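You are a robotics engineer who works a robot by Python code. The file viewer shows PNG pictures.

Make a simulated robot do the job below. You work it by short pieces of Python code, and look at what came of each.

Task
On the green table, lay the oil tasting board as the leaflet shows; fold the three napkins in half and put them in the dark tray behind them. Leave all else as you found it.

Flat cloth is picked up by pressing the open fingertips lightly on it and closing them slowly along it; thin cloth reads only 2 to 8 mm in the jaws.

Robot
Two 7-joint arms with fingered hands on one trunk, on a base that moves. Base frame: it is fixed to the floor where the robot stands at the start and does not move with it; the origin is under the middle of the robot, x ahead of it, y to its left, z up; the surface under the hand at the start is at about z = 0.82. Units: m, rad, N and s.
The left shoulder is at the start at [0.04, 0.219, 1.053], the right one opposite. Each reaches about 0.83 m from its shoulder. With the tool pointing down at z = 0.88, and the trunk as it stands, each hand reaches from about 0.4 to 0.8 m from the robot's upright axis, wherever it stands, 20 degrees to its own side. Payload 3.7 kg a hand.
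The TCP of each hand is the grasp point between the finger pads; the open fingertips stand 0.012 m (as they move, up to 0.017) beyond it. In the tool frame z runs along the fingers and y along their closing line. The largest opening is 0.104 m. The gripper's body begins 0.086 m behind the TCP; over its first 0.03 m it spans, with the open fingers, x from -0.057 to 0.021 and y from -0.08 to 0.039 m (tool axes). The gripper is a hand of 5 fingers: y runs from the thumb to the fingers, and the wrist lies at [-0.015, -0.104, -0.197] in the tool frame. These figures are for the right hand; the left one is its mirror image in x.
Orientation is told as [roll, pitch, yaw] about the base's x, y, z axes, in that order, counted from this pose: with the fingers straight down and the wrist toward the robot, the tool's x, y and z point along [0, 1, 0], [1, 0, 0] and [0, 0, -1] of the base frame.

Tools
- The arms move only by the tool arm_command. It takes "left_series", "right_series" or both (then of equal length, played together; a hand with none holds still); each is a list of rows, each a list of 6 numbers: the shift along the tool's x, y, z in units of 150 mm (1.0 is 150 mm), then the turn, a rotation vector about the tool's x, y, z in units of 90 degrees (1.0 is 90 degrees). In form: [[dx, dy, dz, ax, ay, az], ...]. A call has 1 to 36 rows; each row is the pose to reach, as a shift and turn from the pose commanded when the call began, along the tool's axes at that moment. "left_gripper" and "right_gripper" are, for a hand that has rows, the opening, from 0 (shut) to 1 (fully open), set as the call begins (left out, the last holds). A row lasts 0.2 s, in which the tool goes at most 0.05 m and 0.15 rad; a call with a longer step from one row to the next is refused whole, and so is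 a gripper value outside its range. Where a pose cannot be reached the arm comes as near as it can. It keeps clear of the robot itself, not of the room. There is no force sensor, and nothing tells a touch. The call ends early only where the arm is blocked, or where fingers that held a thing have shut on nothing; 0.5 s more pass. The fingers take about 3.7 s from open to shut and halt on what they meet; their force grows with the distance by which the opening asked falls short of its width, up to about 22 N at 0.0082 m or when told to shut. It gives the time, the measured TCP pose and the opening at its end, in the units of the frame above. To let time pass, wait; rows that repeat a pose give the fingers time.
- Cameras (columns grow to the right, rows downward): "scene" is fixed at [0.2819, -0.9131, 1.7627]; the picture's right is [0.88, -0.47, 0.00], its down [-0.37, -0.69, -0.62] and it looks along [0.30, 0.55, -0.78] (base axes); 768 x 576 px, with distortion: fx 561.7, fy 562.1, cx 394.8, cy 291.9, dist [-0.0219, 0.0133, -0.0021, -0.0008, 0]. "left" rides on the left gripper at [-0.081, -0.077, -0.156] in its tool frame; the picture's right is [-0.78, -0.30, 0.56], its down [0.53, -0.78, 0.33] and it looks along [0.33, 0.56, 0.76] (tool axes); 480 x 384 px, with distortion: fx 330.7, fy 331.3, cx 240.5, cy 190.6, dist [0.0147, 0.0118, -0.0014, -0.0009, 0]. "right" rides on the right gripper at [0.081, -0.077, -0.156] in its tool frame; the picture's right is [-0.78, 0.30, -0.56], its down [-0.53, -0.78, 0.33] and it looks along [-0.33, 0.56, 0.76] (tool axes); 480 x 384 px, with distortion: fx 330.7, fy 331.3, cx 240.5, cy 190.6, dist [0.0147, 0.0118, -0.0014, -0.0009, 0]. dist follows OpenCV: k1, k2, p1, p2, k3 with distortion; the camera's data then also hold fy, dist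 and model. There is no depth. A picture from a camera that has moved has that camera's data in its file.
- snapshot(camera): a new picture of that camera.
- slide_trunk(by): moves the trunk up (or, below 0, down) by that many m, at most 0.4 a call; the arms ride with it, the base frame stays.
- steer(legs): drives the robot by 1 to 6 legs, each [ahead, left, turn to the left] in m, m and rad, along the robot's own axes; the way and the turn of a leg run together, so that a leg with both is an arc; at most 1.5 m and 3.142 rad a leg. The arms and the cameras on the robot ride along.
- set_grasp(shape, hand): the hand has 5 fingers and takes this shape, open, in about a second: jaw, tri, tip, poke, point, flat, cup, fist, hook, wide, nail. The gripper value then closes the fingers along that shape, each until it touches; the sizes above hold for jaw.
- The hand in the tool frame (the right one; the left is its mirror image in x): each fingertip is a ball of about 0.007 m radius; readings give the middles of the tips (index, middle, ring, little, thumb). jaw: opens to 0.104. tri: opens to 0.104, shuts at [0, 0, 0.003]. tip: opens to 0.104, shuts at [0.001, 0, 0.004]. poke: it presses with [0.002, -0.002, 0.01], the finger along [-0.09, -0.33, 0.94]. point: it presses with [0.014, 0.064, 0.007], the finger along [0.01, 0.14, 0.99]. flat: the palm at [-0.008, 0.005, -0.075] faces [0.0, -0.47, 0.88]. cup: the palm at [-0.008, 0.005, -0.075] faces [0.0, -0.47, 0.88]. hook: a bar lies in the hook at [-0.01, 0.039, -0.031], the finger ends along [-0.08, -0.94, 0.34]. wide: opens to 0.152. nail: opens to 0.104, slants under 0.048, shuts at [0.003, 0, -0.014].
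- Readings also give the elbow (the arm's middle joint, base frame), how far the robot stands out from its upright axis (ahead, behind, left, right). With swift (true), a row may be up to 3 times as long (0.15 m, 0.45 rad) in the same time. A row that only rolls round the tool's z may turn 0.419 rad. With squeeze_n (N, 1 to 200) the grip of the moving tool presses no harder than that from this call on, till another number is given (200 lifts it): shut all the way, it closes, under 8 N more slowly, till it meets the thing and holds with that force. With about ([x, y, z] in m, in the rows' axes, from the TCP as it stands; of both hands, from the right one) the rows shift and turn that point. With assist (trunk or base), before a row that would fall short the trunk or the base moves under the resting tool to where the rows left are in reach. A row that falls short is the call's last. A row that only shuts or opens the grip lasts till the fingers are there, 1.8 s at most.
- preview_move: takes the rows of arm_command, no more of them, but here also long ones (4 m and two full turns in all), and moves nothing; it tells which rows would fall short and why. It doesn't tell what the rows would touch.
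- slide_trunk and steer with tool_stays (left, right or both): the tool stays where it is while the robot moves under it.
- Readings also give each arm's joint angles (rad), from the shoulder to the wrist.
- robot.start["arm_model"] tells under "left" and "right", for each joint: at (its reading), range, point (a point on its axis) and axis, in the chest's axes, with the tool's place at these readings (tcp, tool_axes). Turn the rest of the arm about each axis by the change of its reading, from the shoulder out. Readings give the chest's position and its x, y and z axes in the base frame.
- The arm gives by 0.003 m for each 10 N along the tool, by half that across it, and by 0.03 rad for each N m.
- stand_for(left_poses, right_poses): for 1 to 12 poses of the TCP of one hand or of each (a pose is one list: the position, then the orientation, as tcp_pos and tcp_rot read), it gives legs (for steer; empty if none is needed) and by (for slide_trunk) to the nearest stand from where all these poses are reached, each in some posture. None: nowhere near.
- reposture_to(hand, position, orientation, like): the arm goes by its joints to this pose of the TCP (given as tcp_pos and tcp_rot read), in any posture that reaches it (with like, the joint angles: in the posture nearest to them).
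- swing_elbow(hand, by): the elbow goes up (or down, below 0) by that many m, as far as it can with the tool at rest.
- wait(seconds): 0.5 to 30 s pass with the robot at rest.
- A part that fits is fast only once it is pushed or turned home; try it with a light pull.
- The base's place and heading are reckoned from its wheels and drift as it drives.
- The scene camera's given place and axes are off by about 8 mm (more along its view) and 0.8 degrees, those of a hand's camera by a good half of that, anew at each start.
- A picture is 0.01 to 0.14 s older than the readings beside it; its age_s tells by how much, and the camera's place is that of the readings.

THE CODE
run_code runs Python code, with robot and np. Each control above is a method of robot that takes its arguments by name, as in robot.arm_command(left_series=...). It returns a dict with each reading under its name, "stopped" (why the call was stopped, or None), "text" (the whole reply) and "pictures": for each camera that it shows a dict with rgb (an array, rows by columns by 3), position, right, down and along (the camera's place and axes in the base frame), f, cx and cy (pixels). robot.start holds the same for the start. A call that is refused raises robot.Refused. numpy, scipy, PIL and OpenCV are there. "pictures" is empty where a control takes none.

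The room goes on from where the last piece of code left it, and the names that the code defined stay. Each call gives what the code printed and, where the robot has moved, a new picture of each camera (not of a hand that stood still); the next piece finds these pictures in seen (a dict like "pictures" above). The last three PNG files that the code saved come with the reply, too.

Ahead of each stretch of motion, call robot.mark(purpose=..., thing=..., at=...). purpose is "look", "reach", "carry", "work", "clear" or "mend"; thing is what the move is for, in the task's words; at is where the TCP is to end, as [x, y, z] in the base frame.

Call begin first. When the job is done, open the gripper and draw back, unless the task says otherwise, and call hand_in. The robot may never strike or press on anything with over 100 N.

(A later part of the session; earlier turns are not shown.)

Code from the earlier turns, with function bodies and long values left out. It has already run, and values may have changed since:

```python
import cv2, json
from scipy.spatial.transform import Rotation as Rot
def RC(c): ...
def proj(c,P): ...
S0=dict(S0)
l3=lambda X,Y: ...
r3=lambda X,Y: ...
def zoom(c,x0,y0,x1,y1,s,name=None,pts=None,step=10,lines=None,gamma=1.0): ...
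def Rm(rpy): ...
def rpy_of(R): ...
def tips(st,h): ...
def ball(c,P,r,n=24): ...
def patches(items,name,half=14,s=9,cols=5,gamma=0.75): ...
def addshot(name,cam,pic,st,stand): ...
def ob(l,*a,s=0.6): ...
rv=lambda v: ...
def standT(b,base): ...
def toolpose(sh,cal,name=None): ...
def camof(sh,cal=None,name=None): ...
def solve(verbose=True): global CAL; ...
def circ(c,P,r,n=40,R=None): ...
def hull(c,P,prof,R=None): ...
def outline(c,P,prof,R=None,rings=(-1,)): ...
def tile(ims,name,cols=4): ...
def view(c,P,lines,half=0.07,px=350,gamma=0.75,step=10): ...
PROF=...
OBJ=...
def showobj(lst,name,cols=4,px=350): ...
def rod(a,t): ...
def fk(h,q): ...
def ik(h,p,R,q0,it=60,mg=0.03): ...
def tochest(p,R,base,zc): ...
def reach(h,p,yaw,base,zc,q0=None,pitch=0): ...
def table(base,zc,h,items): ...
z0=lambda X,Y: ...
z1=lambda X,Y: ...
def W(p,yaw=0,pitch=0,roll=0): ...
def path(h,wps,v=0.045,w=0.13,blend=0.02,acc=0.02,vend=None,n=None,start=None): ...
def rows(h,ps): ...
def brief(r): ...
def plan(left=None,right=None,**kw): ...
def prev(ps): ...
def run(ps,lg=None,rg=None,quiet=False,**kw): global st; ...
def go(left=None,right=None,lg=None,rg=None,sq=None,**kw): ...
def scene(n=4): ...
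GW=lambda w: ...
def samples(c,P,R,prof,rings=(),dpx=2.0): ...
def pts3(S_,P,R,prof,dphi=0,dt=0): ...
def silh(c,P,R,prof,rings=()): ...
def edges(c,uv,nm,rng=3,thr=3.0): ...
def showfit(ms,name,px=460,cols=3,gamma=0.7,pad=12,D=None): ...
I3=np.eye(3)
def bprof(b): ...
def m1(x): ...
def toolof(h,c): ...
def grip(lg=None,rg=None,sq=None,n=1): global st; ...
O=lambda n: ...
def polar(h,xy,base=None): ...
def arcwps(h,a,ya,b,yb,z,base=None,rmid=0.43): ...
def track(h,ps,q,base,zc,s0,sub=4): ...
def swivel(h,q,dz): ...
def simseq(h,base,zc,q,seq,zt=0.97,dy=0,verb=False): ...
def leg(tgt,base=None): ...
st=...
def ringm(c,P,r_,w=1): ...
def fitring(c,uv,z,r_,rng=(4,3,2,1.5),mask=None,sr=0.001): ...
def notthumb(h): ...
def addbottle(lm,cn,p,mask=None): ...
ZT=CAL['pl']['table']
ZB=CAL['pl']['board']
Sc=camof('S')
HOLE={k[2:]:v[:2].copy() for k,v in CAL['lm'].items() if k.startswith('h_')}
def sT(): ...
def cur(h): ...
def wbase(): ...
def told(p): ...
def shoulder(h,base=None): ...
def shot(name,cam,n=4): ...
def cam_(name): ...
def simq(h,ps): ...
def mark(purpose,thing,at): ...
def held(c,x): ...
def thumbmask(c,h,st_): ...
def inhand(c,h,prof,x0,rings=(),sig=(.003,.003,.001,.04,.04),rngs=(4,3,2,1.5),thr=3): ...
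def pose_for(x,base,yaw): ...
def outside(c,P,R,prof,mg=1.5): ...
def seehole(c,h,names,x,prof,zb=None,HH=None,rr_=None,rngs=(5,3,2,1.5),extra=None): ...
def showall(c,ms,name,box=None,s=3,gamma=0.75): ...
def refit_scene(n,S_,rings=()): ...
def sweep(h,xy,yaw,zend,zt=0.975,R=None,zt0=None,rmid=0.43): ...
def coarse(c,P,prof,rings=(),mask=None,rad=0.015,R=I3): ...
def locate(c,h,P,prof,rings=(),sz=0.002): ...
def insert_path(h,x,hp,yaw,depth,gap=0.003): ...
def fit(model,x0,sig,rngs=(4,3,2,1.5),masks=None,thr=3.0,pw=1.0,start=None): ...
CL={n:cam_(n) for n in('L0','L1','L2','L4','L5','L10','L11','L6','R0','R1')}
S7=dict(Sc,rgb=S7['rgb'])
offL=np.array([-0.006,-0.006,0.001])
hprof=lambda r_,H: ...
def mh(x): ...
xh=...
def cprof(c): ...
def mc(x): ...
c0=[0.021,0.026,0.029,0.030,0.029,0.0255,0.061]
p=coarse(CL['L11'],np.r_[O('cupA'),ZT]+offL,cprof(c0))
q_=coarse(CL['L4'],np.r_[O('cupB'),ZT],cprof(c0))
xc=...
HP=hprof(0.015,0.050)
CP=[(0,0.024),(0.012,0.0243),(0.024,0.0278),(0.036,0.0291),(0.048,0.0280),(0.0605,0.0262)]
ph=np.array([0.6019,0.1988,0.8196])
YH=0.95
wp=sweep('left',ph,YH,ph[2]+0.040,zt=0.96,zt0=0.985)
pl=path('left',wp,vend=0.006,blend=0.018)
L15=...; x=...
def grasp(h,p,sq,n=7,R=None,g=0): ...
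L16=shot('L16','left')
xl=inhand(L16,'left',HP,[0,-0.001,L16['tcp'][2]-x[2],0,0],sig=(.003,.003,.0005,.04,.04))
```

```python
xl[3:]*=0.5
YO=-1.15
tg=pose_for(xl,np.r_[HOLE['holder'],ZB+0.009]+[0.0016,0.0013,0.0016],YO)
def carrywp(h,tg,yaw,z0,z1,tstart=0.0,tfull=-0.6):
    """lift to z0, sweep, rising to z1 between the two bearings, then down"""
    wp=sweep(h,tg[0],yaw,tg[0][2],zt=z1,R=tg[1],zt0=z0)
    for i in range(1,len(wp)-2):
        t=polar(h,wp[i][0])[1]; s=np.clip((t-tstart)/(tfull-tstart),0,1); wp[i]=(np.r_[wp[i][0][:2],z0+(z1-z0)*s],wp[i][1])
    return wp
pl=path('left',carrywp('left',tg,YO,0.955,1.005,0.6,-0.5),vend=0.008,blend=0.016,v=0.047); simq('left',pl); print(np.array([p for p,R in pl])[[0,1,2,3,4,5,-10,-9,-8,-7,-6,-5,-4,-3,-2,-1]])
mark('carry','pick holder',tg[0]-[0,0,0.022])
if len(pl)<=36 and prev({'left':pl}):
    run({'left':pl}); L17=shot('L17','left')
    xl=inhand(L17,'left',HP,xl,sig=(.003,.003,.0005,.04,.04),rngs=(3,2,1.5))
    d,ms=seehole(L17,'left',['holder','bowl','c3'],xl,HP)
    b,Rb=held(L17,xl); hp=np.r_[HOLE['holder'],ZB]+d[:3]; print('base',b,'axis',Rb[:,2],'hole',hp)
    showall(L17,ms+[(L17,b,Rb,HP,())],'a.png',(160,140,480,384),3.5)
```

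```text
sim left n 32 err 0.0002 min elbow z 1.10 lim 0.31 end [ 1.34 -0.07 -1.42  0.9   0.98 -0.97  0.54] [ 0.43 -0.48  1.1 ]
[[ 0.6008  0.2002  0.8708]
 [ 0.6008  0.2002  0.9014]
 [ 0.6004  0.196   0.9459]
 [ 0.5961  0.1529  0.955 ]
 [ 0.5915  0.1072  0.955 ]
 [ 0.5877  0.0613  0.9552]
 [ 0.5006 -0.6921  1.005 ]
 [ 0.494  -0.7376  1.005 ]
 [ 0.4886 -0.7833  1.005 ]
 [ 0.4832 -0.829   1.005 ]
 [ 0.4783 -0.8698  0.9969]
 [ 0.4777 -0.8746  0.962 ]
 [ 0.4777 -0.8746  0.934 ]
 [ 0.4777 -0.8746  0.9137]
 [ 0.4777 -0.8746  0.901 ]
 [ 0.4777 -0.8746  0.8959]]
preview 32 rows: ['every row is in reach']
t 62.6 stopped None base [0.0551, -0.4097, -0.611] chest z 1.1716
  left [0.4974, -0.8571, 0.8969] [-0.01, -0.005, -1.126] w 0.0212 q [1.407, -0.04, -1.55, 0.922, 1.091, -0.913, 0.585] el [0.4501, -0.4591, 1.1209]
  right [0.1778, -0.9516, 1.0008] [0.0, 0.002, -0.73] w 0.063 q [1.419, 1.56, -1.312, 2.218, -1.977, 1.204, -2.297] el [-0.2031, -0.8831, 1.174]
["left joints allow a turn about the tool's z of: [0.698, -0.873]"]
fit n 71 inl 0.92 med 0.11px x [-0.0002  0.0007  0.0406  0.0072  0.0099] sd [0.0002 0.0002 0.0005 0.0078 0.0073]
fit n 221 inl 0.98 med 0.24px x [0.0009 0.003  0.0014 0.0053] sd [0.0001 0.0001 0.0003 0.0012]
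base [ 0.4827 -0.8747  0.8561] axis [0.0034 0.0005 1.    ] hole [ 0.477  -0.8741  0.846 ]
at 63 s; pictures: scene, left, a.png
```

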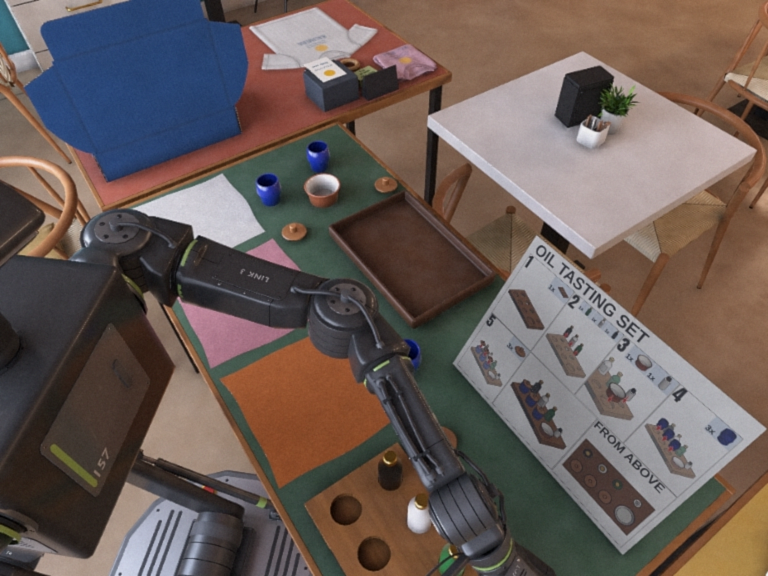

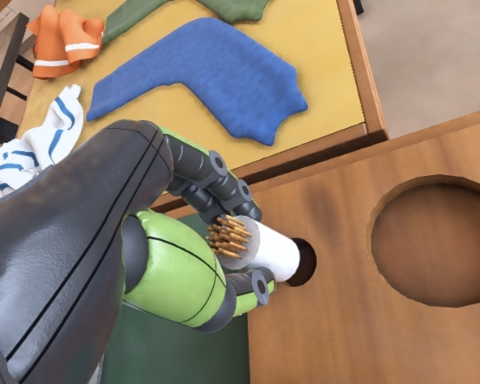

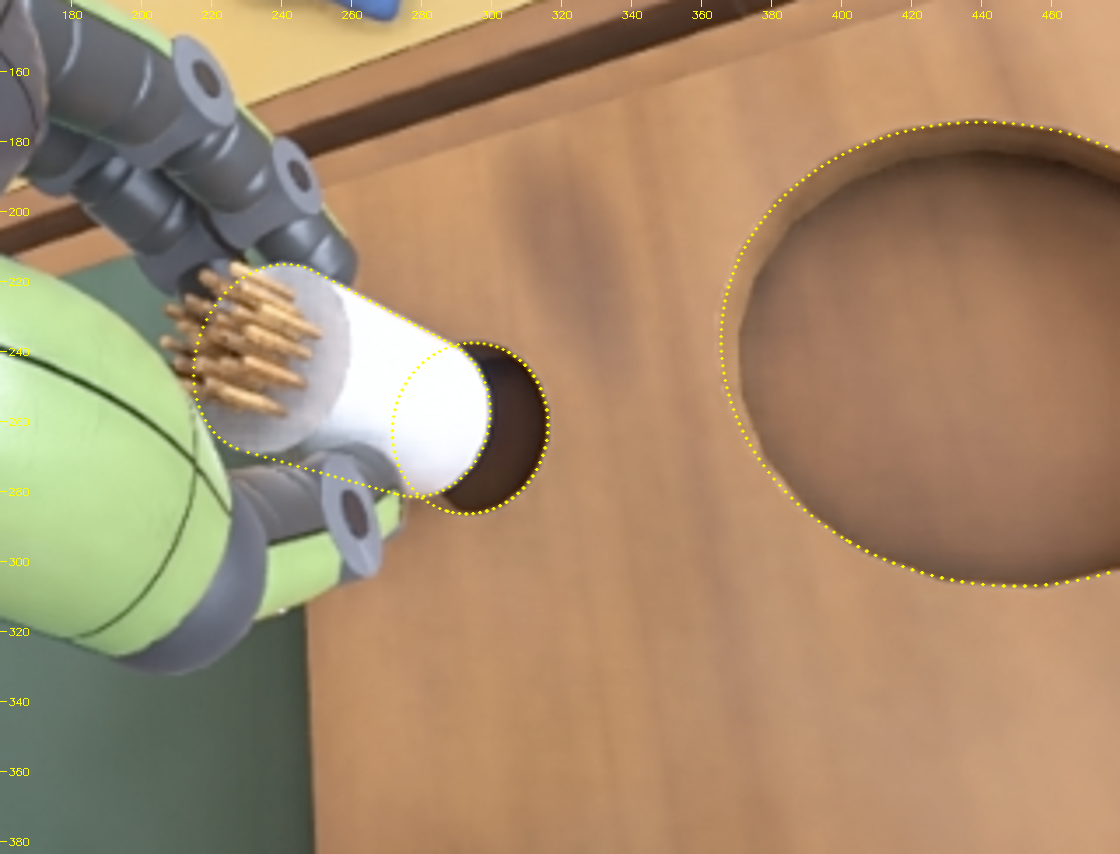

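```python
def sunk(c,h,x,prof,rings=(),zr=None):
    """in-hand fit that leaves out what the board hides"""
    tm=thumbmask(c,h,st); P,R=held(c,x); u0=proj(c,P+[0,0,0.02])[0]; ax=proj(c,P)[0]-u0; ax/=np.linalg.norm(ax)
    return fit(lambda y:[(c,*held(c,y),prof,rings)],x,(.002,.002,.002,.03,.03),(2,1.5),masks=[lambda uv:tm(uv)&((uv-u0)@ax<2)],thr=2)
ps={'left':insert_path('left',xl,hp,YO,0.013)}
if prev(ps):
    run(ps); L18=shot('L18','left')
    x2=sunk(L18,'left',xl,HP); b,Rb=held(L18,x2); print('base',b,'axis',Rb[:,2],'hole',hp)
    showall(L18,[(L18,b,Rb,HP,())],'a.png',(190,190,340,310),5)
```

```text
preview 8 rows: ['every row is in reach']
t 64.4 stopped None base [0.0551, -0.4097, -0.611] chest z 1.1716
  left [0.4913, -0.8565, 0.8746] [-0.01, -0.007, -1.126] w 0.0212 q [1.367, -0.047, -1.564, 0.92, 1.051, -0.887, 0.609] el [0.4458, -0.459, 1.1081]
  right [0.1777, -0.9516, 1.0008] [0.0, 0.002, -0.73] w 0.063 q [1.419, 1.56, -1.312, 2.218, -1.977, 1.204, -2.297] el [-0.2031, -0.8831, 1.174]
["left joints allow a turn about the tool's z of: [0.698, -0.873]"]
fit n 33 inl 0.88 med 0.11px x [-0.0002  0.0008  0.0408  0.0078  0.0086] sd [0.0009 0.0012 0.0015 0.0212 0.0184]
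base [ 0.4767 -0.874   0.834 ] axis [0.0045 0.001  1.    ] hole [ 0.477  -0.8741  0.846 ]
at 64 s; pictures: scene, left, a.png
```

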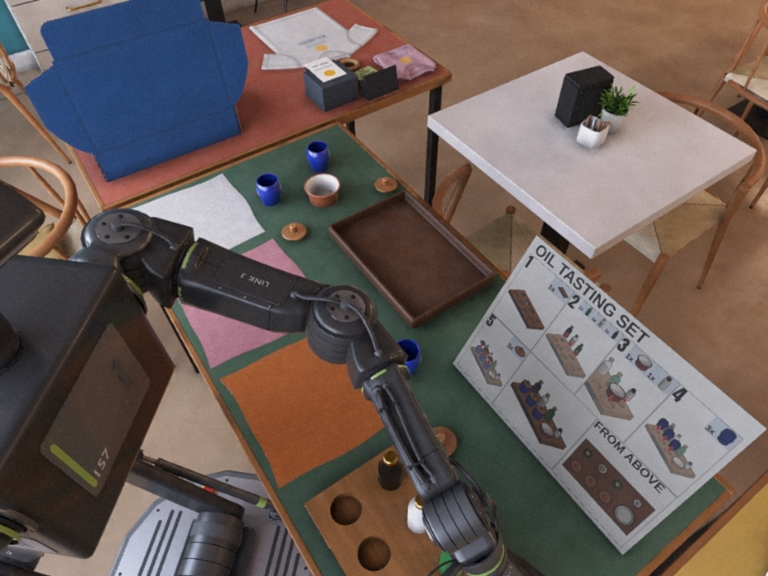

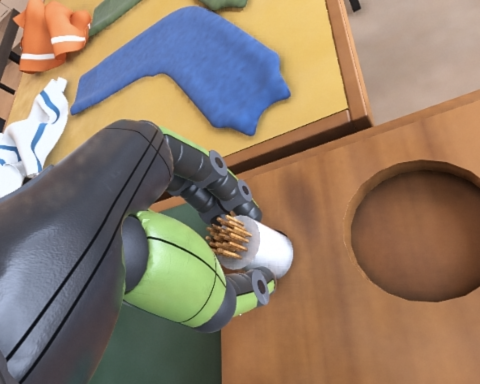

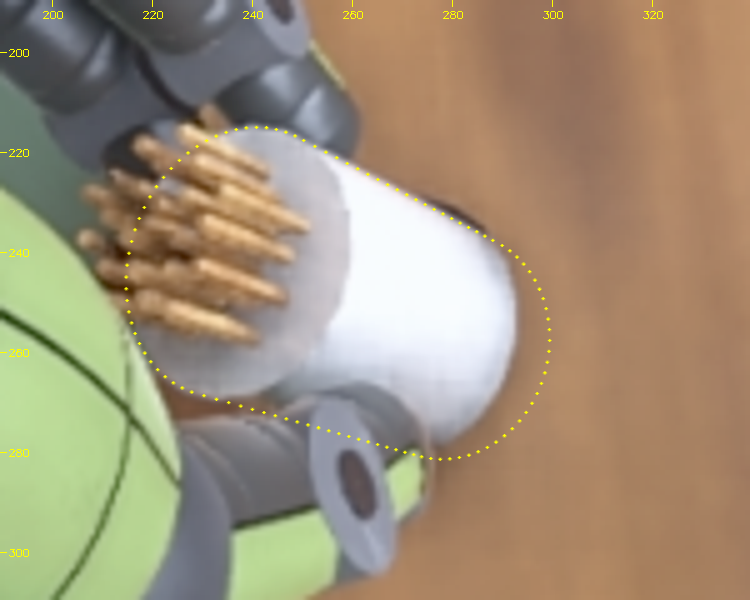

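```python
mark('clear','pick holder',cur('left')[0])
grip(lg=GW(0.05))
CL.update({n:cam_(n) for n in('L15','L16','L17')})
def wprof(b):
    r0,r1,r2,H,t=b; return [(0,r0),(H-t,r1),(H-t+0.0002,r2),(H,r2)]
def mb(x):
    pf=wprof(x[:5]); p=np.r_[x[5:7],ZT]; H=[0,0,x[3]]
    return [(CL['L0'],p+x[7:10],I3,pf,()),(S7,p,I3,pf,()),(CL['L15'],p+x[10:13],I3,pf,()),ringm(CL['L0'],p+x[7:10]+H,x[13]),ringm(CL['L15'],p+x[10:13]+H,x[13]),ringm(S7,p+H,x[13])]
xw=fit(mb,[0.035,0.042,0.043,0.04,0.003,*O('bowl'),0,0,0,-0.006,-0.007,0.0005,0.04],[.002,.002,.002,.003,.0005,.003,.003,.001,.001,.001,.003,.003,.001,.002],thr=2)
showfit(mb(xw),'a.png',px=440,cols=3)
def lprof(l):
    rp,hp_,rd,hd,rk,H=l; return [(0,rp),(hp_,rp),(hp_+0.0001,rd),(hd,rd),(hd+0.0001,rk),(H,rk)]
def ml(x):
    pf=lprof(x[:6]); a,b,c_=[np.r_[x[6+2*i:8+2*i],ZT] for i in range(3)]
    return [(CL['L0'],a+x[12:15],I3,pf,(5,)),(CL['L4'],b+x[15:18],I3,pf,(5,)),(CL['L5'],c_+x[18:21],I3,pf,(5,)),(S7,a,I3,pf,()),(S7,b,I3,pf,(5,)),(S7,c_,I3,pf,(5,))]
xd=fit(ml,[0.0215,0.007,0.029,0.012,0.0075,0.03,*O('lid1'),*O('lid2'),*O('lid3'),0,0,0,0.002,0.0023,0.0008,0,0,0],[.001,.002,.002,.002,.002,.003]+[.003]*6+[.001]*9,thr=2)
showfit(ml(xd),'b.png',px=440,cols=3)
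```

```text
t 65.9 stopped None base [0.0551, -0.4097, -0.611] chest z 1.1716
  left [0.4913, -0.8564, 0.8743] [-0.012, -0.005, -1.126] w 0.0511 q [1.367, -0.047, -1.564, 0.92, 1.051, -0.887, 0.609] el [0.4458, -0.459, 1.1081]
  right [0.1778, -0.9516, 1.0007] [0.0, 0.002, -0.73] w 0.063 q [1.419, 1.56, -1.312, 2.218, -1.977, 1.204, -2.297] el [-0.2022, -0.8827, 1.1738]
["left joints allow a turn about the tool's z of: [0.698, -0.873]"]
left [[-0.009, 0.0333, 0.0048], [0.0091, 0.0333, 0.0041], [0.0255, -0.0053, -0.0575], [0.0367, -0.0068, -0.0621], [-0.0004, -0.0348, 0.0024]]
fit n 511 inl 0.89 med 0.20px x [ 0.0344  0.0411  0.0433  0.0405  0.0027  0.6372  0.0833  0.0005  0.0004  0.0014 -0.0059 -0.0096  0.0005  0.0429] sd [0.0004 0.0018 0.0002 0.0008 0.0005 0.0004 0.0008 0.0005 0.0007 0.0008 0.0004 0.0008 0.0009 0.0002]
fit n 409 inl 0.96 med 0.13px x [ 0.0214  0.0084  0.0281  0.01    0.0078  0.0275  0.7908  0.0448  0.5257  0.0028  0.5529 -0.5981  0.0003 -0.0001  0.0001  0.0014  0.0026  0.0008 -0.0001
  0.0001 -0.    ] sd [0.0006 0.0007 0.0001 0.0007 0.0001 0.0007 0.0006 0.0007 0.0008 0.0008 0.0003 0.0003 0.0007 0.0007 0.0008 0.0008 0.0008 0.0008 0.0005 0.0003 0.0008]
at 66 s; pictures: scene, left, a.png, b.png
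```

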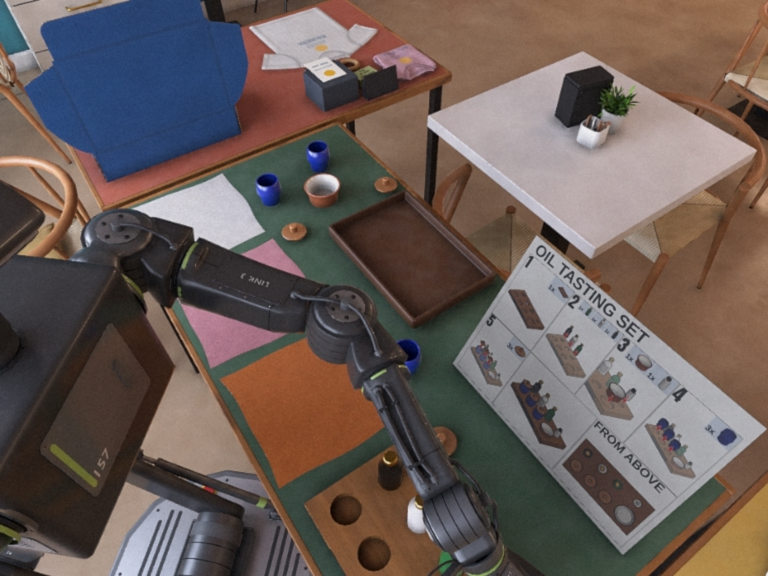

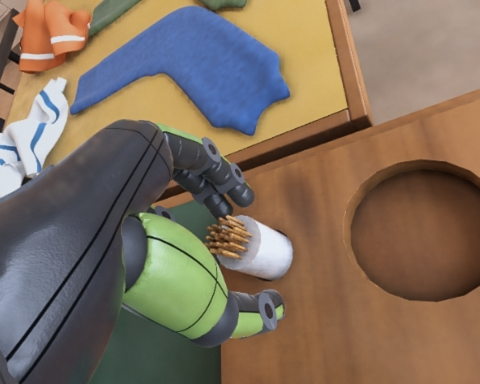

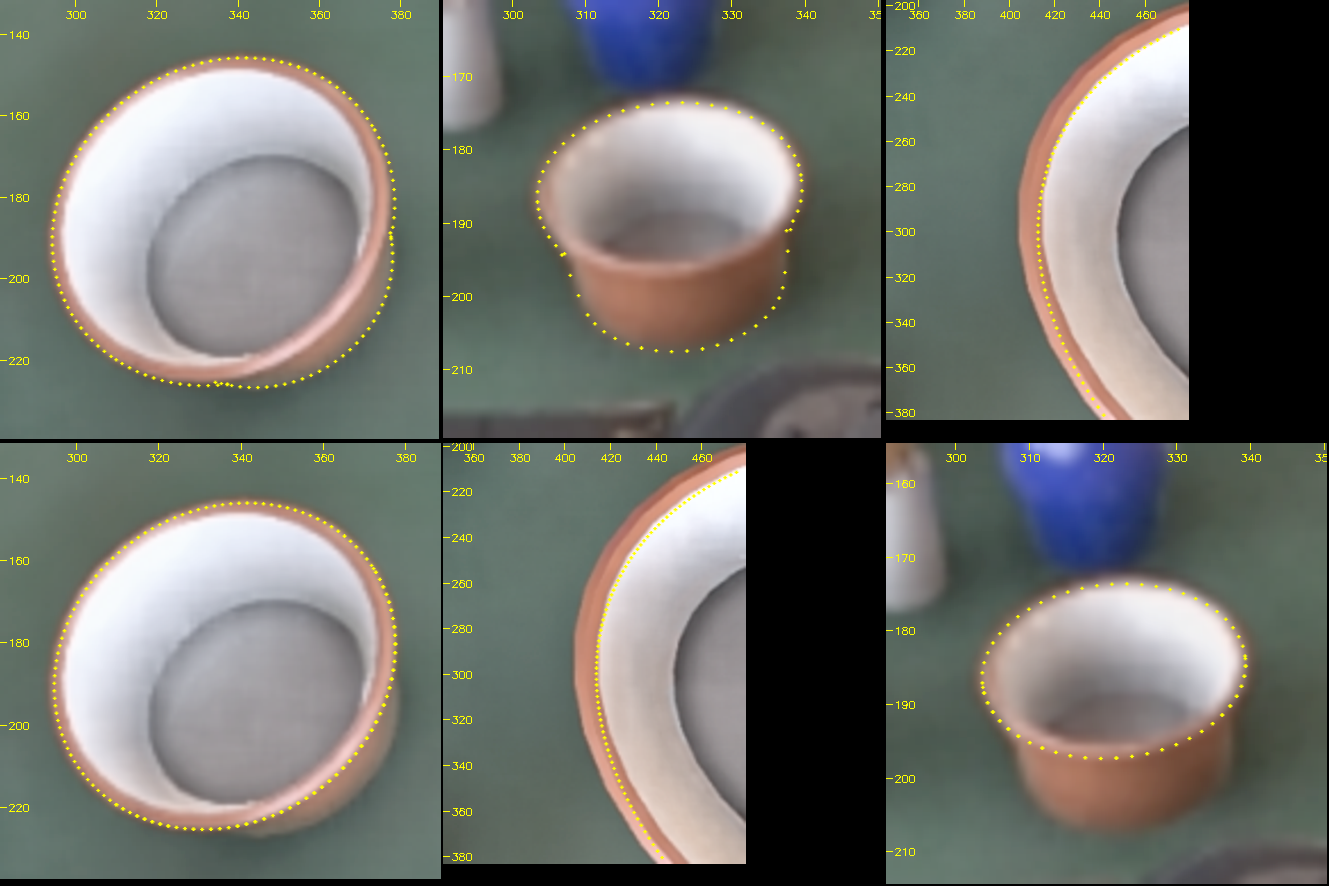

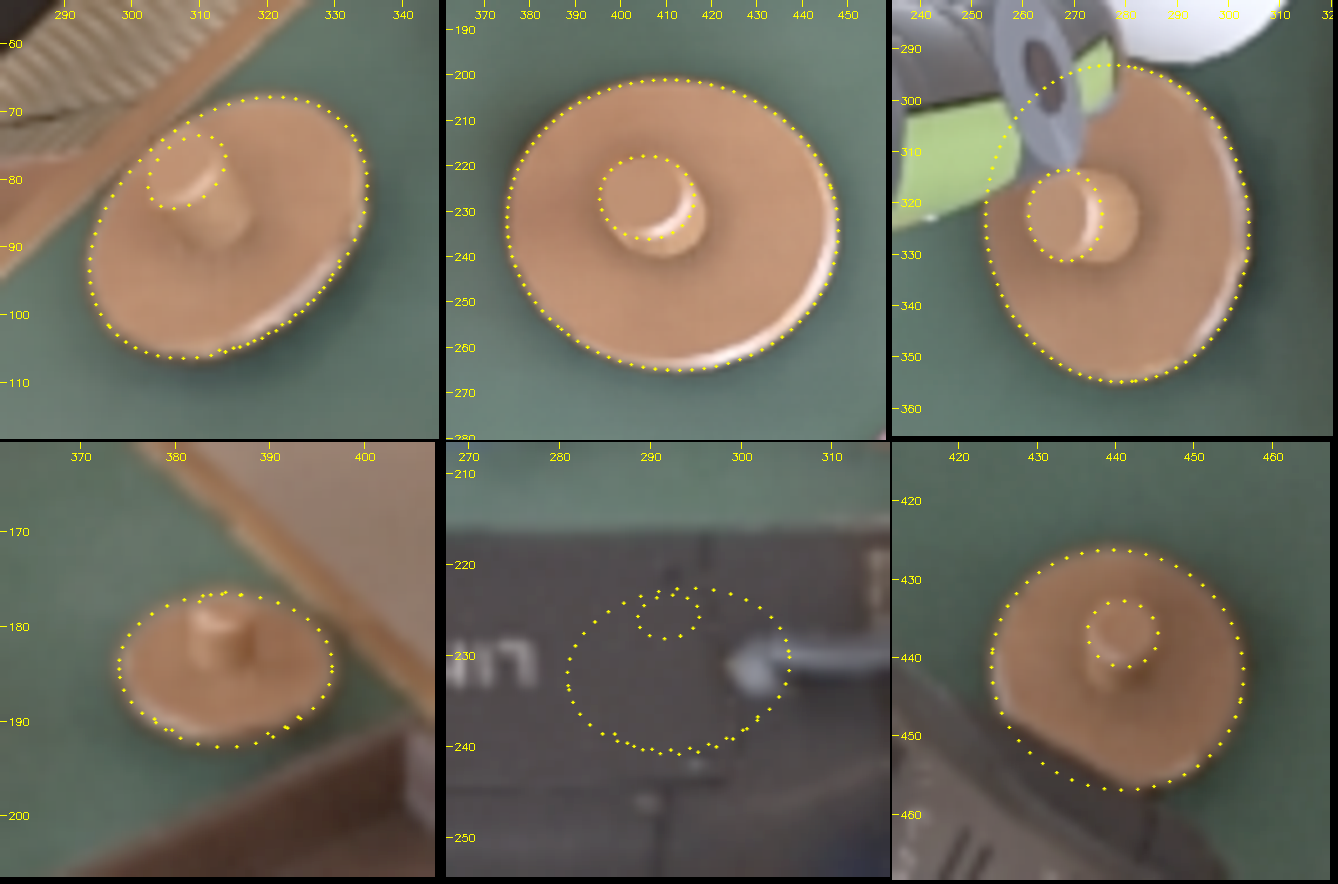

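```python
WP=[(0,0.0345),(0.014,0.0355),(0.03,0.039),(0.0378,0.0433),(0.0405,0.0433)]; PROF['bowl']=WP; OBJ['bowl']=('bowl',xw[5:7])
LP=lprof([0.0215,0.007,0.028,0.0105,0.0078,0.0285]); PROF['lid']=LP; OBJ['lid1']=('lid',xd[6:8]);OBJ['lid2']=('lid',xd[8:10]);OBJ['lid3']=('lid',xd[10:12])
pb=np.r_[O('bowl'),ZT]+[-0.0055,-0.007,0.001]; YBW=0.68
def backwp(h,p,yaw,z,z0,z1,t0=-0.75,t1=-0.1):
    wp=sweep(h,p,yaw,z,zt=z1,zt0=z0)
    for i in range(1,len(wp)-2):
        t=polar(h,wp[i][0])[1]; s=np.clip((t-t0)/(t1-t0),0,1); wp[i]=(np.r_[wp[i][0][:2],z0+(z1-z0)*s],wp[i][1])
    return wp
pl=path('left',backwp('left',pb,YBW,0.885,0.98,0.935),vend=0.01,blend=0.016,v=0.047); simq('left',pl); print(np.array([p for p,R in pl])[[0,1,2,3,4,5,6,7,8,9,10,11,-4,-3,-2,-1]])
mark('reach','bowl',pb+[0,0,0.034])
if prev({'left':pl}):
    run({'left':pl},lg=1); L19=shot('L19','left')
    x=locate(L19,'left',pb,WP,(-1,)); print('in tool',L19['R'].T@(x-L19['tcp'])); showfit([(L19,x,I3,WP,(-1,))],'a.png',pad=20,px=800)
```

```text
sim left n 27 err 0.0002 min elbow z 1.11 lim 0.33 end [ 1.43  2.09 -1.81  1.64  0.97 -0.85  1.2 ] [0.27 0.05 1.19]
[[ 0.4753 -0.8726  0.8863]
 [ 0.4753 -0.8726  0.9181]
 [ 0.4756 -0.871   0.9642]
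 [ 0.4822 -0.8319  0.98  ]
 [ 0.4899 -0.7856  0.98  ]
 [ 0.4978 -0.7393  0.98  ]
 [ 0.5066 -0.6933  0.98  ]
 [ 0.5163 -0.6473  0.98  ]
 [ 0.5284 -0.602   0.9791]
 [ 0.5439 -0.5578  0.9768]
 [ 0.5623 -0.5151  0.971 ]
 [ 0.5813 -0.4728  0.9637]
 [ 0.6306  0.0667  0.931 ]
 [ 0.6317  0.076   0.9077]
 [ 0.6317  0.0762  0.8914]
 [ 0.6317  0.0763  0.885 ]]
preview 27 rows: ['every row is in reach']
t 72.4 stopped None base [0.0551, -0.4097, -0.611] chest z 1.1731
  left [0.6279, 0.0954, 0.8878] [-0.005, -0.004, 0.701] w 0.0986 q [1.473, 2.094, -1.822, 1.646, 0.963, -0.873, 1.183] el [0.2611, 0.0609, 1.183]
  right [0.1774, -0.9491, 1.002] [-0.002, 0.0, -0.73] w 0.063 q [1.412, 1.56, -1.314, 2.213, -1.981, 1.196, -2.299] el [-0.2019, -0.883, 1.1751]
["left joints allow a turn about the tool's z of: [0.524, -2.269]"]
fit n 195 inl 0.73 med 0.41px x [0.6321 0.0793 0.8181] sd [0.0001 0.0002 0.0003]
in tool [0.0038 0.0022 0.0698]
at 72 s; pictures: scene, left, a.png
```

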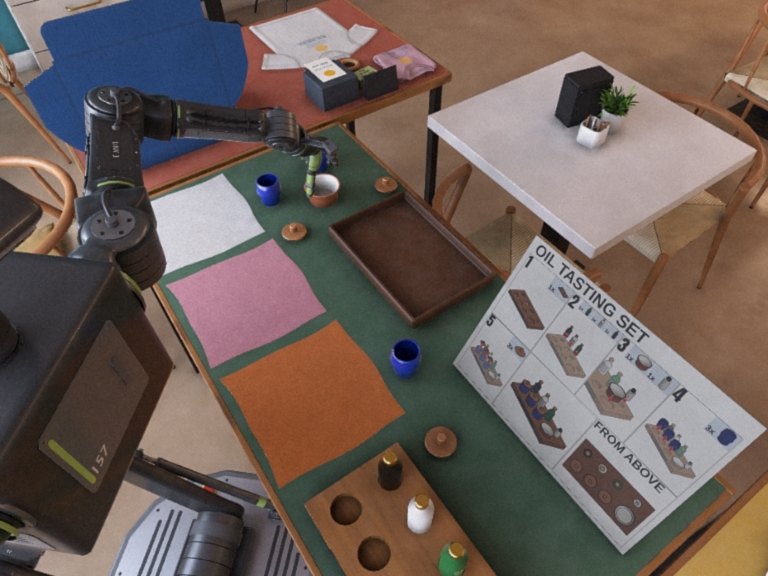

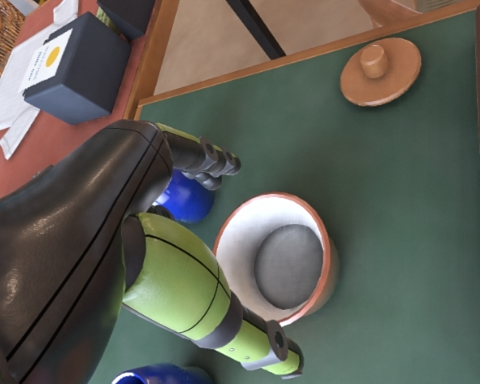

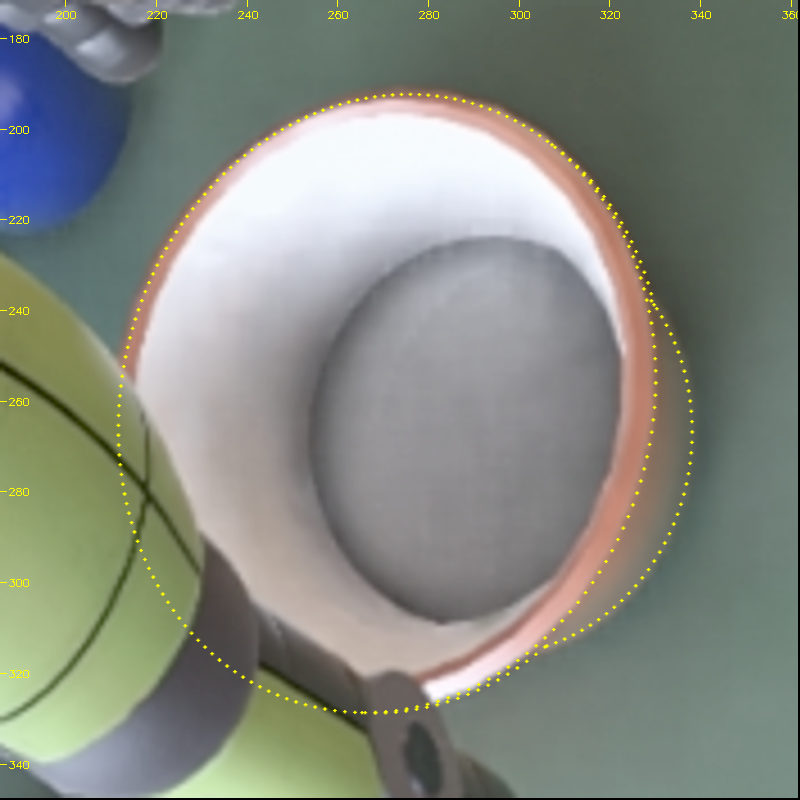

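```python
def wprof(b):
    r0,r1,r2,H=b; return [(0,r0),(0.014,r0+0.0008),(0.03,r1),(H-0.003,r2),(H-0.001,r2)]
def mb(x):
    pf=wprof(x[:4]); p=np.r_[x[5:7],ZT]; H=[0,0,x[3]]; F=[0,0,x[14]]
    return [(CL['L0'],p+x[7:10],I3,pf,()),(S7,p,I3,pf,()),(L19,p+x[10:13],I3,pf,()),ringm(CL['L0'],p+x[7:10]+H,x[4]),ringm(L19,p+x[10:13]+H,x[4]),ringm(L19,p+x[10:13]+F,x[13]),ringm(CL['L0'],p+x[7:10]+F,x[13])]
tm=thumbmask(L19,'left',st)
xw=fit(mb,[0.035,0.039,0.0433,0.0405,0.0402,*O('bowl'),0.0005,0.0004,0.001,-0.005,-0.004,0,0.031,0.004],[.001,.002,.002,.002,.002,.002,.002,.001,.001,.001,.003,.003,.001,.002,.002],thr=2,masks=[None,None,tm,None,tm,tm,None])
showfit(mb(xw),'a.png',px=340,cols=4)
WP=wprof(xw[:4]); WH,WRI=xw[3],xw[4]; pb=np.r_[xw[5:7],ZT]+xw[10:13]; print(pb,st['left_fingertips'])
go(left=[W(pb+[0,0,0.056],YBW),W(pb+[0,0,0.034],YBW)],v=0.015,acc=0.008,vend=0.005,blend=0.002)
L20=shot('L20','left')
def mbowl(c,P,R): return [(c,P,R,WP,()),(c,P+R@[0,0,WH],R,[(-1e-5,WRI),(0,WRI)],(1,))]
tm=thumbmask(L20,'left',st)
x=fit(lambda y:mbowl(L20,y,I3),pb,[.003,.003,.001],masks=[tm,tm],thr=2); print('in tool',L20['R'].T@(x-L20['tcp']))
showall(L20,mbowl(L20,x,I3),'b.png',(140,140,340,384),4)
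```

```text
fit n 952 inl 0.87 med 0.27px x [ 0.0353  0.0382  0.0431  0.0406  0.0397  0.638   0.0841  0.0005 -0.      0.0013 -0.0058 -0.0045  0.0003  0.0302  0.0047] sd [0.0003 0.0013 0.0002 0.0006 0.0001 0.0005 0.0006 0.0005 0.0006 0.0008 0.0004 0.0006 0.0006 0.0001 0.0007]
[0.6321 0.0796 0.8186] [[-0.0091, 0.0589, 0.0032], [0.0087, 0.0586, 0.0035], [0.0252, -0.0071, -0.0551], [0.0364, -0.0082, -0.0623], [0.0006, -0.0587, 0.0019]]
preview 5 rows: ['every row is in reach']
t 73.7 stopped None base [0.0551, -0.4097, -0.611] chest z 1.1731
  left [0.6277, 0.0996, 0.8522] [0.003, 0.0, 0.702] w 0.0986 q [1.484, 2.049, -1.944, 1.592, 0.915, -0.785, 1.258] el [0.275, 0.0591, 1.1779]
  right [0.1775, -0.9491, 1.002] [-0.002, 0.0, -0.73] w 0.063 q [1.412, 1.56, -1.314, 2.213, -1.981, 1.196, -2.299] el [-0.2019, -0.883, 1.1751]
["left joints allow a turn about the tool's z of: [0.349, -2.094]"]
fit n 375 inl 0.89 med 0.25px x [0.6322 0.0797 0.8198] sd [0.0001 0.0001 0.0002]
in tool [0.0002 0.0005 0.0327]
at 74 s; pictures: scene, left, a.png, b.png
```

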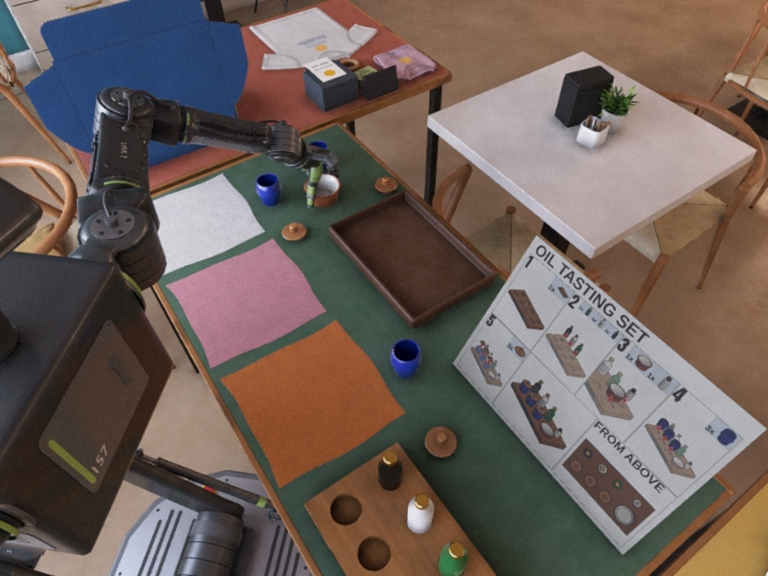

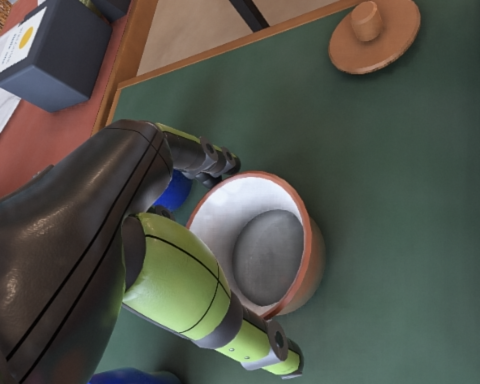

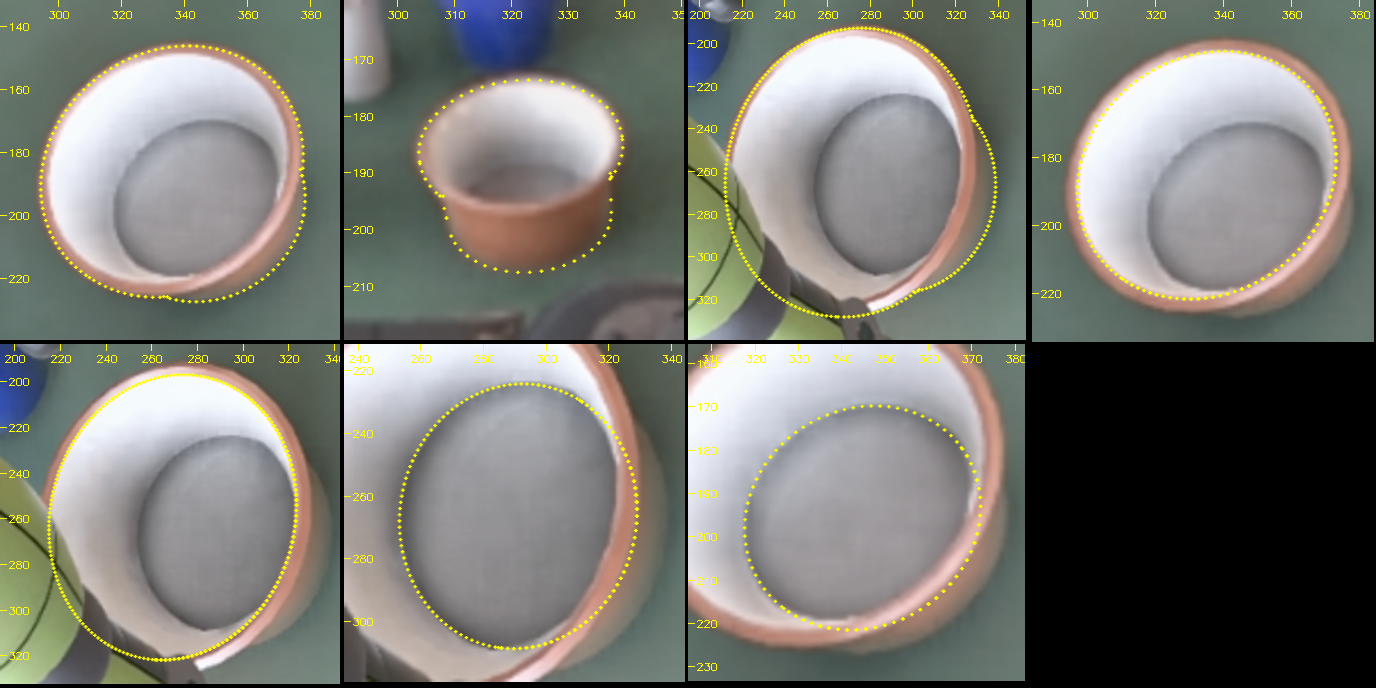

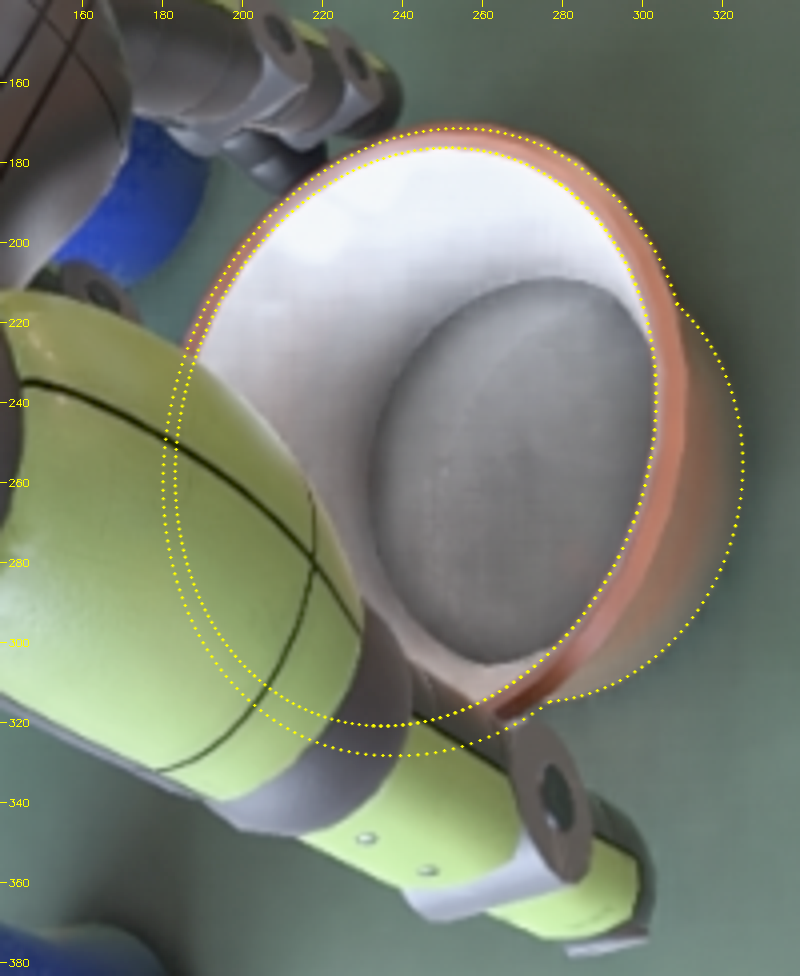

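```python
WFR,WFH=xw[13],xw[14]
def mbowl(c,P,R): return [(c,P,R,WP,()),(c,P+R@[0,0,WH],R,[(-1e-5,WRI),(0,WRI)],(1,)),(c,P+R@[0,0,WFH],R,[(-1e-5,WFR),(0,WFR)],(1,))]
def inbowl(c,x0,sig=(.003,.003,.001,.04,.04),rngs=(3,2,1.5)):
    tm=thumbmask(c,'left',st); P,R=held(c,x0); hl=circ(c,P+R@[0,0,WH],WRI,R=R).astype(np.float32)
    ins=lambda uv:tm(uv)&np.array([cv2.pointPolygonTest(hl,(float(a),float(b)),True)>3 for a,b in uv])
    return fit(lambda y:mbowl(c,*held(c,y)),x0,sig,rngs,masks=[tm,tm,ins],thr=2)
xb0=inbowl(L20,[0.0002,0.0005,0.0327,0,0])
grip(lg=0,sq=15)
L21=shot('L21','left'); xl=inbowl(L21,xb0)
showall(L21,mbowl(L21,*held(L21,xl)),'b.png',(140,140,340,384),3)
```

```text
fit n 469 inl 0.86 med 0.25px x [-0.0001  0.0003  0.0326  0.0041 -0.0085] sd [0.0001 0.0001 0.0002 0.0017 0.0018]
t 75.8 stopped None base [0.0551, -0.4097, -0.611] chest z 1.1731
  left [0.6274, 0.1002, 0.8526] [0.003, 0.0, 0.702] w 0.0788 q [1.484, 2.051, -1.944, 1.592, 0.913, -0.785, 1.257] el [0.274, 0.059, 1.1779]
  right [0.1774, -0.9491, 1.002] [-0.002, 0.0, -0.73] w 0.063 q [1.412, 1.56, -1.314, 2.213, -1.981, 1.196, -2.299] el [-0.2019, -0.884, 1.175]
["left joints allow a turn about the tool's z of: [0.349, -2.094]"]
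left [[-0.009, 0.051, 0.0061], [0.0085, 0.0413, 0.0037], [0.0256, -0.0077, -0.0614], [0.0367, -0.0072, -0.0671], [-0.0015, -0.0436, 0.003]]
fit n 375 inl 0.79 med 0.35px x [-0.      0.002   0.0327 -0.0088 -0.0023] sd [0.0001 0.0002 0.0002 0.0025 0.0022]
at 76 s; pictures: scene, left, b.png
```

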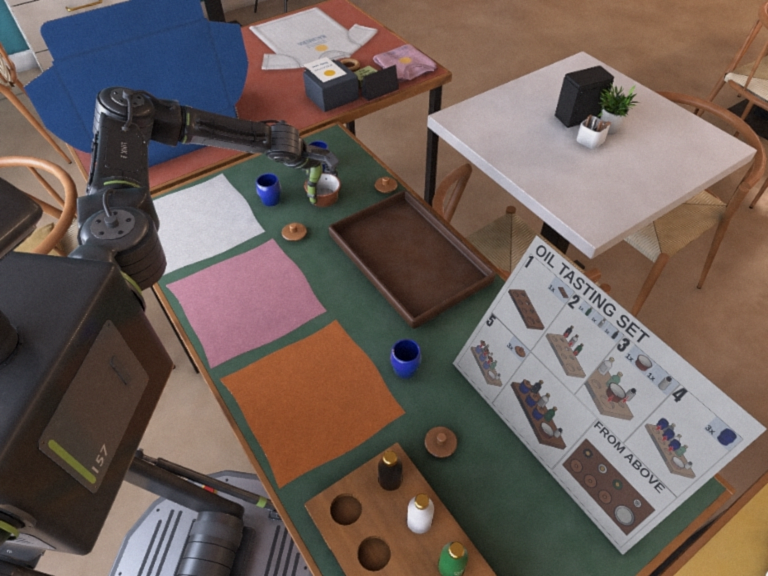

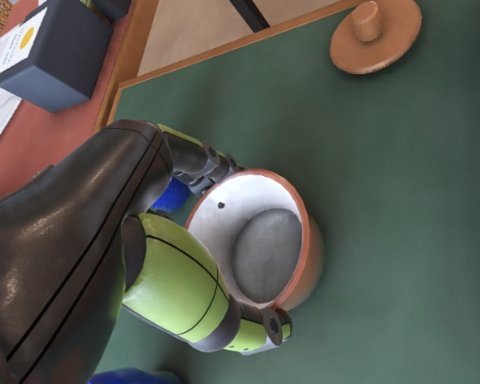

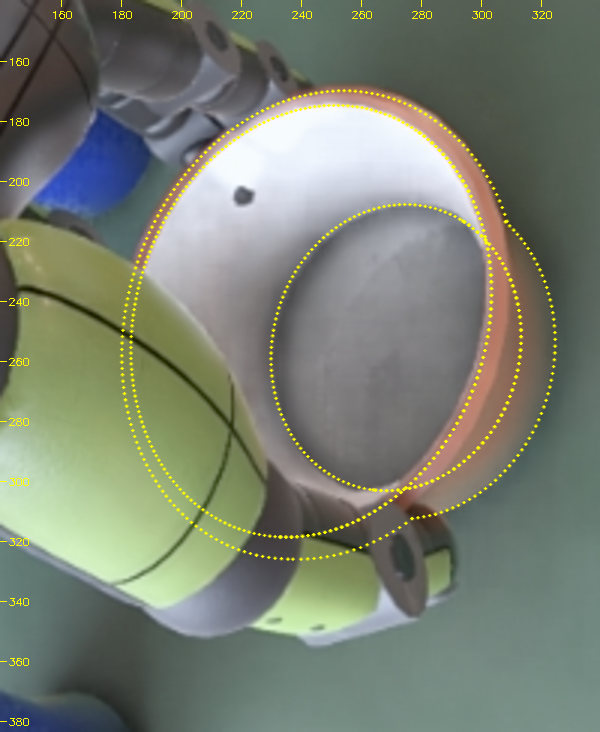

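```python
mark('carry','bowl',[*HOLE['bowl'],0.866])
p0,R0_=cur('left')
go(left=[(p0+[0,0,0.07],R0_)],v=0.025,acc=0.01)
L22=shot('L22','left'); xl=inbowl(L22,xl); print(st['left_fingertips'])
showall(L22,mbowl(L22,*held(L22,xl)),'b.png',(140,140,340,384),3)
```

```text
preview 6 rows: ['every row is in reach']
t 77.4 stopped None base [0.0551, -0.4097, -0.611] chest z 1.1726
  left [0.627, 0.1002, 0.9226] [0.003, 0.002, 0.7] w 0.0752 q [1.449, 2.124, -1.7, 1.656, 1.035, -0.956, 1.087] el [0.2529, 0.062, 1.1891]
  right [0.1774, -0.949, 1.0021] [-0.002, 0.0, -0.73] w 0.063 q [1.414, 1.56, -1.314, 2.213, -1.979, 1.197, -2.3] el [-0.2019, -0.884, 1.175]
["left joints allow a turn about the tool's z of: [1.92, -2.269]"]
fit n 382 inl 0.85 med 0.14px x [ 0.      0.0008  0.0322  0.0316 -0.0065] sd [0.0001 0.0001 0.0002 0.002  0.002 ]
[[-0.0087, 0.0496, 0.0046], [0.0085, 0.0413, 0.0037], [0.0255, -0.0053, -0.0645], [0.0374, -0.0056, -0.0703], [-0.0004, -0.0433, 0.003]]
at 77 s; pictures: scene, left, b.png
```

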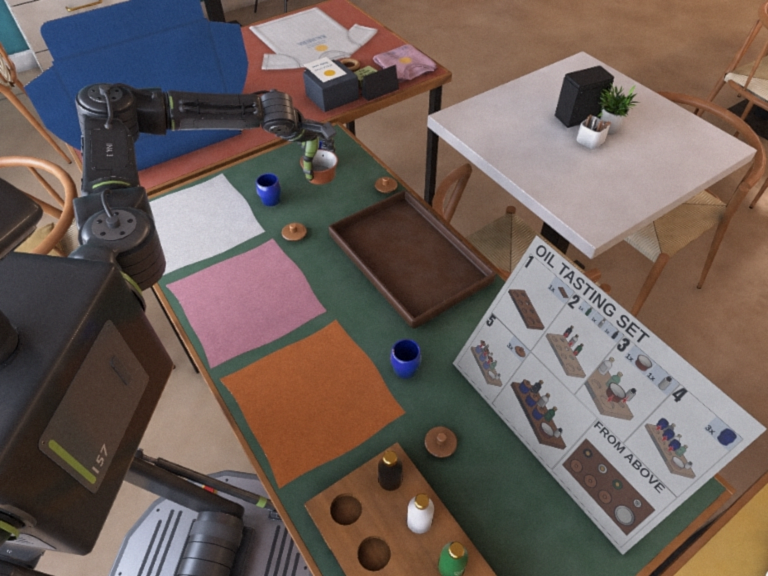

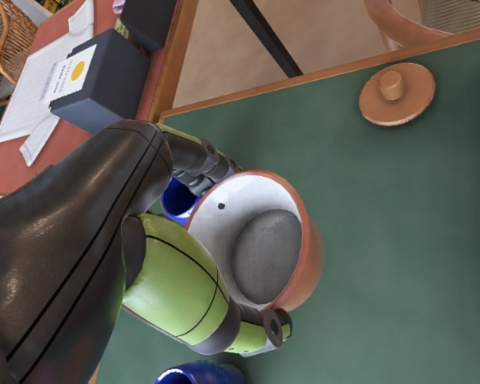

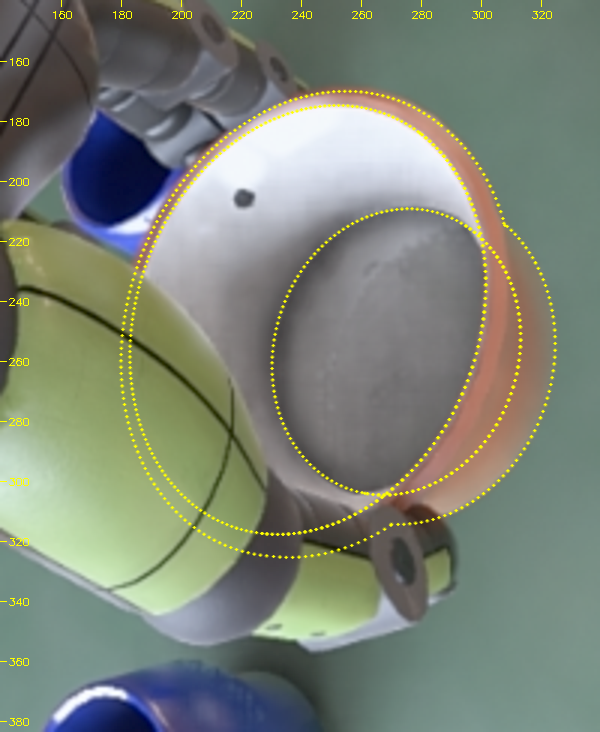

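```python
YBP=-1.25
tg=pose_for(xl,np.r_[HOLE['bowl'],ZB+0.009]+[0.001,0.0025,0.0015],YBP)
wp=carrywp('left',tg,YBP,0.945,0.997,0.5,-0.5)[1:]
pl=path('left',wp,vend=0.008,blend=0.016,v=0.045,acc=0.012); simq('left',pl); print(np.array([p for p,R in pl])[[0,1,2,3,4,5,-12,-11,-10,-9,-8,-7,-6,-5,-4,-3,-2,-1]])
if len(pl)<=36 and prev({'left':pl}):
    run({'left':pl}); L23=shot('L23','left')
    xl=inbowl(L23,xl,rngs=(4,3,2,1.5))
    d,ms=seehole(L23,'left',['bowl','holder','c3'][:1],xl,WP)
    b,Rb=held(L23,xl); hp=np.r_[HOLE['bowl'],ZB]+d[:3]; print('base',b,'axis',Rb[:,2],'hole',hp)
    showall(L23,ms+mbowl(L23,b,Rb),'a.png',(140,140,400,384),4)
```

```text
sim left n 30 err 0.0002 min elbow z 1.11 lim 0.31 end [ 1.37 -0.1  -1.59  1.11  0.94 -0.95  0.76] [ 0.43 -0.48  1.11]
[[ 0.6303  0.0727  0.924 ]
 [ 0.6268  0.0547  0.9278]
 [ 0.6213  0.0257  0.9338]
 [ 0.614  -0.0139  0.9419]
 [ 0.6114 -0.0575  0.9474]
 [ 0.6126 -0.1013  0.9513]
 [ 0.4688 -0.6292  0.997 ]
 [ 0.4513 -0.6695  0.997 ]
 [ 0.4369 -0.7111  0.997 ]
 [ 0.4241 -0.7532  0.997 ]
 [ 0.4131 -0.7958  0.997 ]
 [ 0.4021 -0.8384  0.997 ]
 [ 0.3921 -0.8773  0.9882]
 [ 0.391  -0.8816  0.9533]
 [ 0.391  -0.8816  0.9253]
 [ 0.391  -0.8816  0.905 ]
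 [ 0.391  -0.8816  0.8923]
 [ 0.391  -0.8816  0.8872]]
preview 30 rows: ['every row is in reach']
t 84.5 stopped None base [0.055, -0.4097, -0.611] chest z 1.1715
  left [0.4119, -0.8673, 0.8852] [0.009, -0.035, -1.223] w 0.076 q [1.363, -0.08, -1.574, 1.117, 0.922, -0.955, 0.757] el [0.439, -0.467, 1.1069]
  right [0.1778, -0.9516, 1.0011] [0.0, 0.002, -0.73] w 0.063 q [1.417, 1.559, -1.309, 2.218, -1.977, 1.206, -2.297] el [-0.2021, -0.8841, 1.174]
["left joints allow a turn about the tool's z of: [1.047, -0.873]"]
fit n 382 inl 0.92 med 0.14px x [ 0.0003  0.0011  0.0324  0.0343 -0.0053] sd [0.0001 0.0001 0.0002 0.002  0.0019]
fit n 125 inl 1.00 med 0.14px x [0.0035 0.0025 0.001  0.    ] sd [0.0003 0.0002 0.001  0.005 ]
base [ 0.3987 -0.8838  0.853 ] axis [-0.0028  0.001   1.    ] hole [ 0.3944 -0.8832  0.8456]
at 85 s; pictures: scene, left, a.png
```

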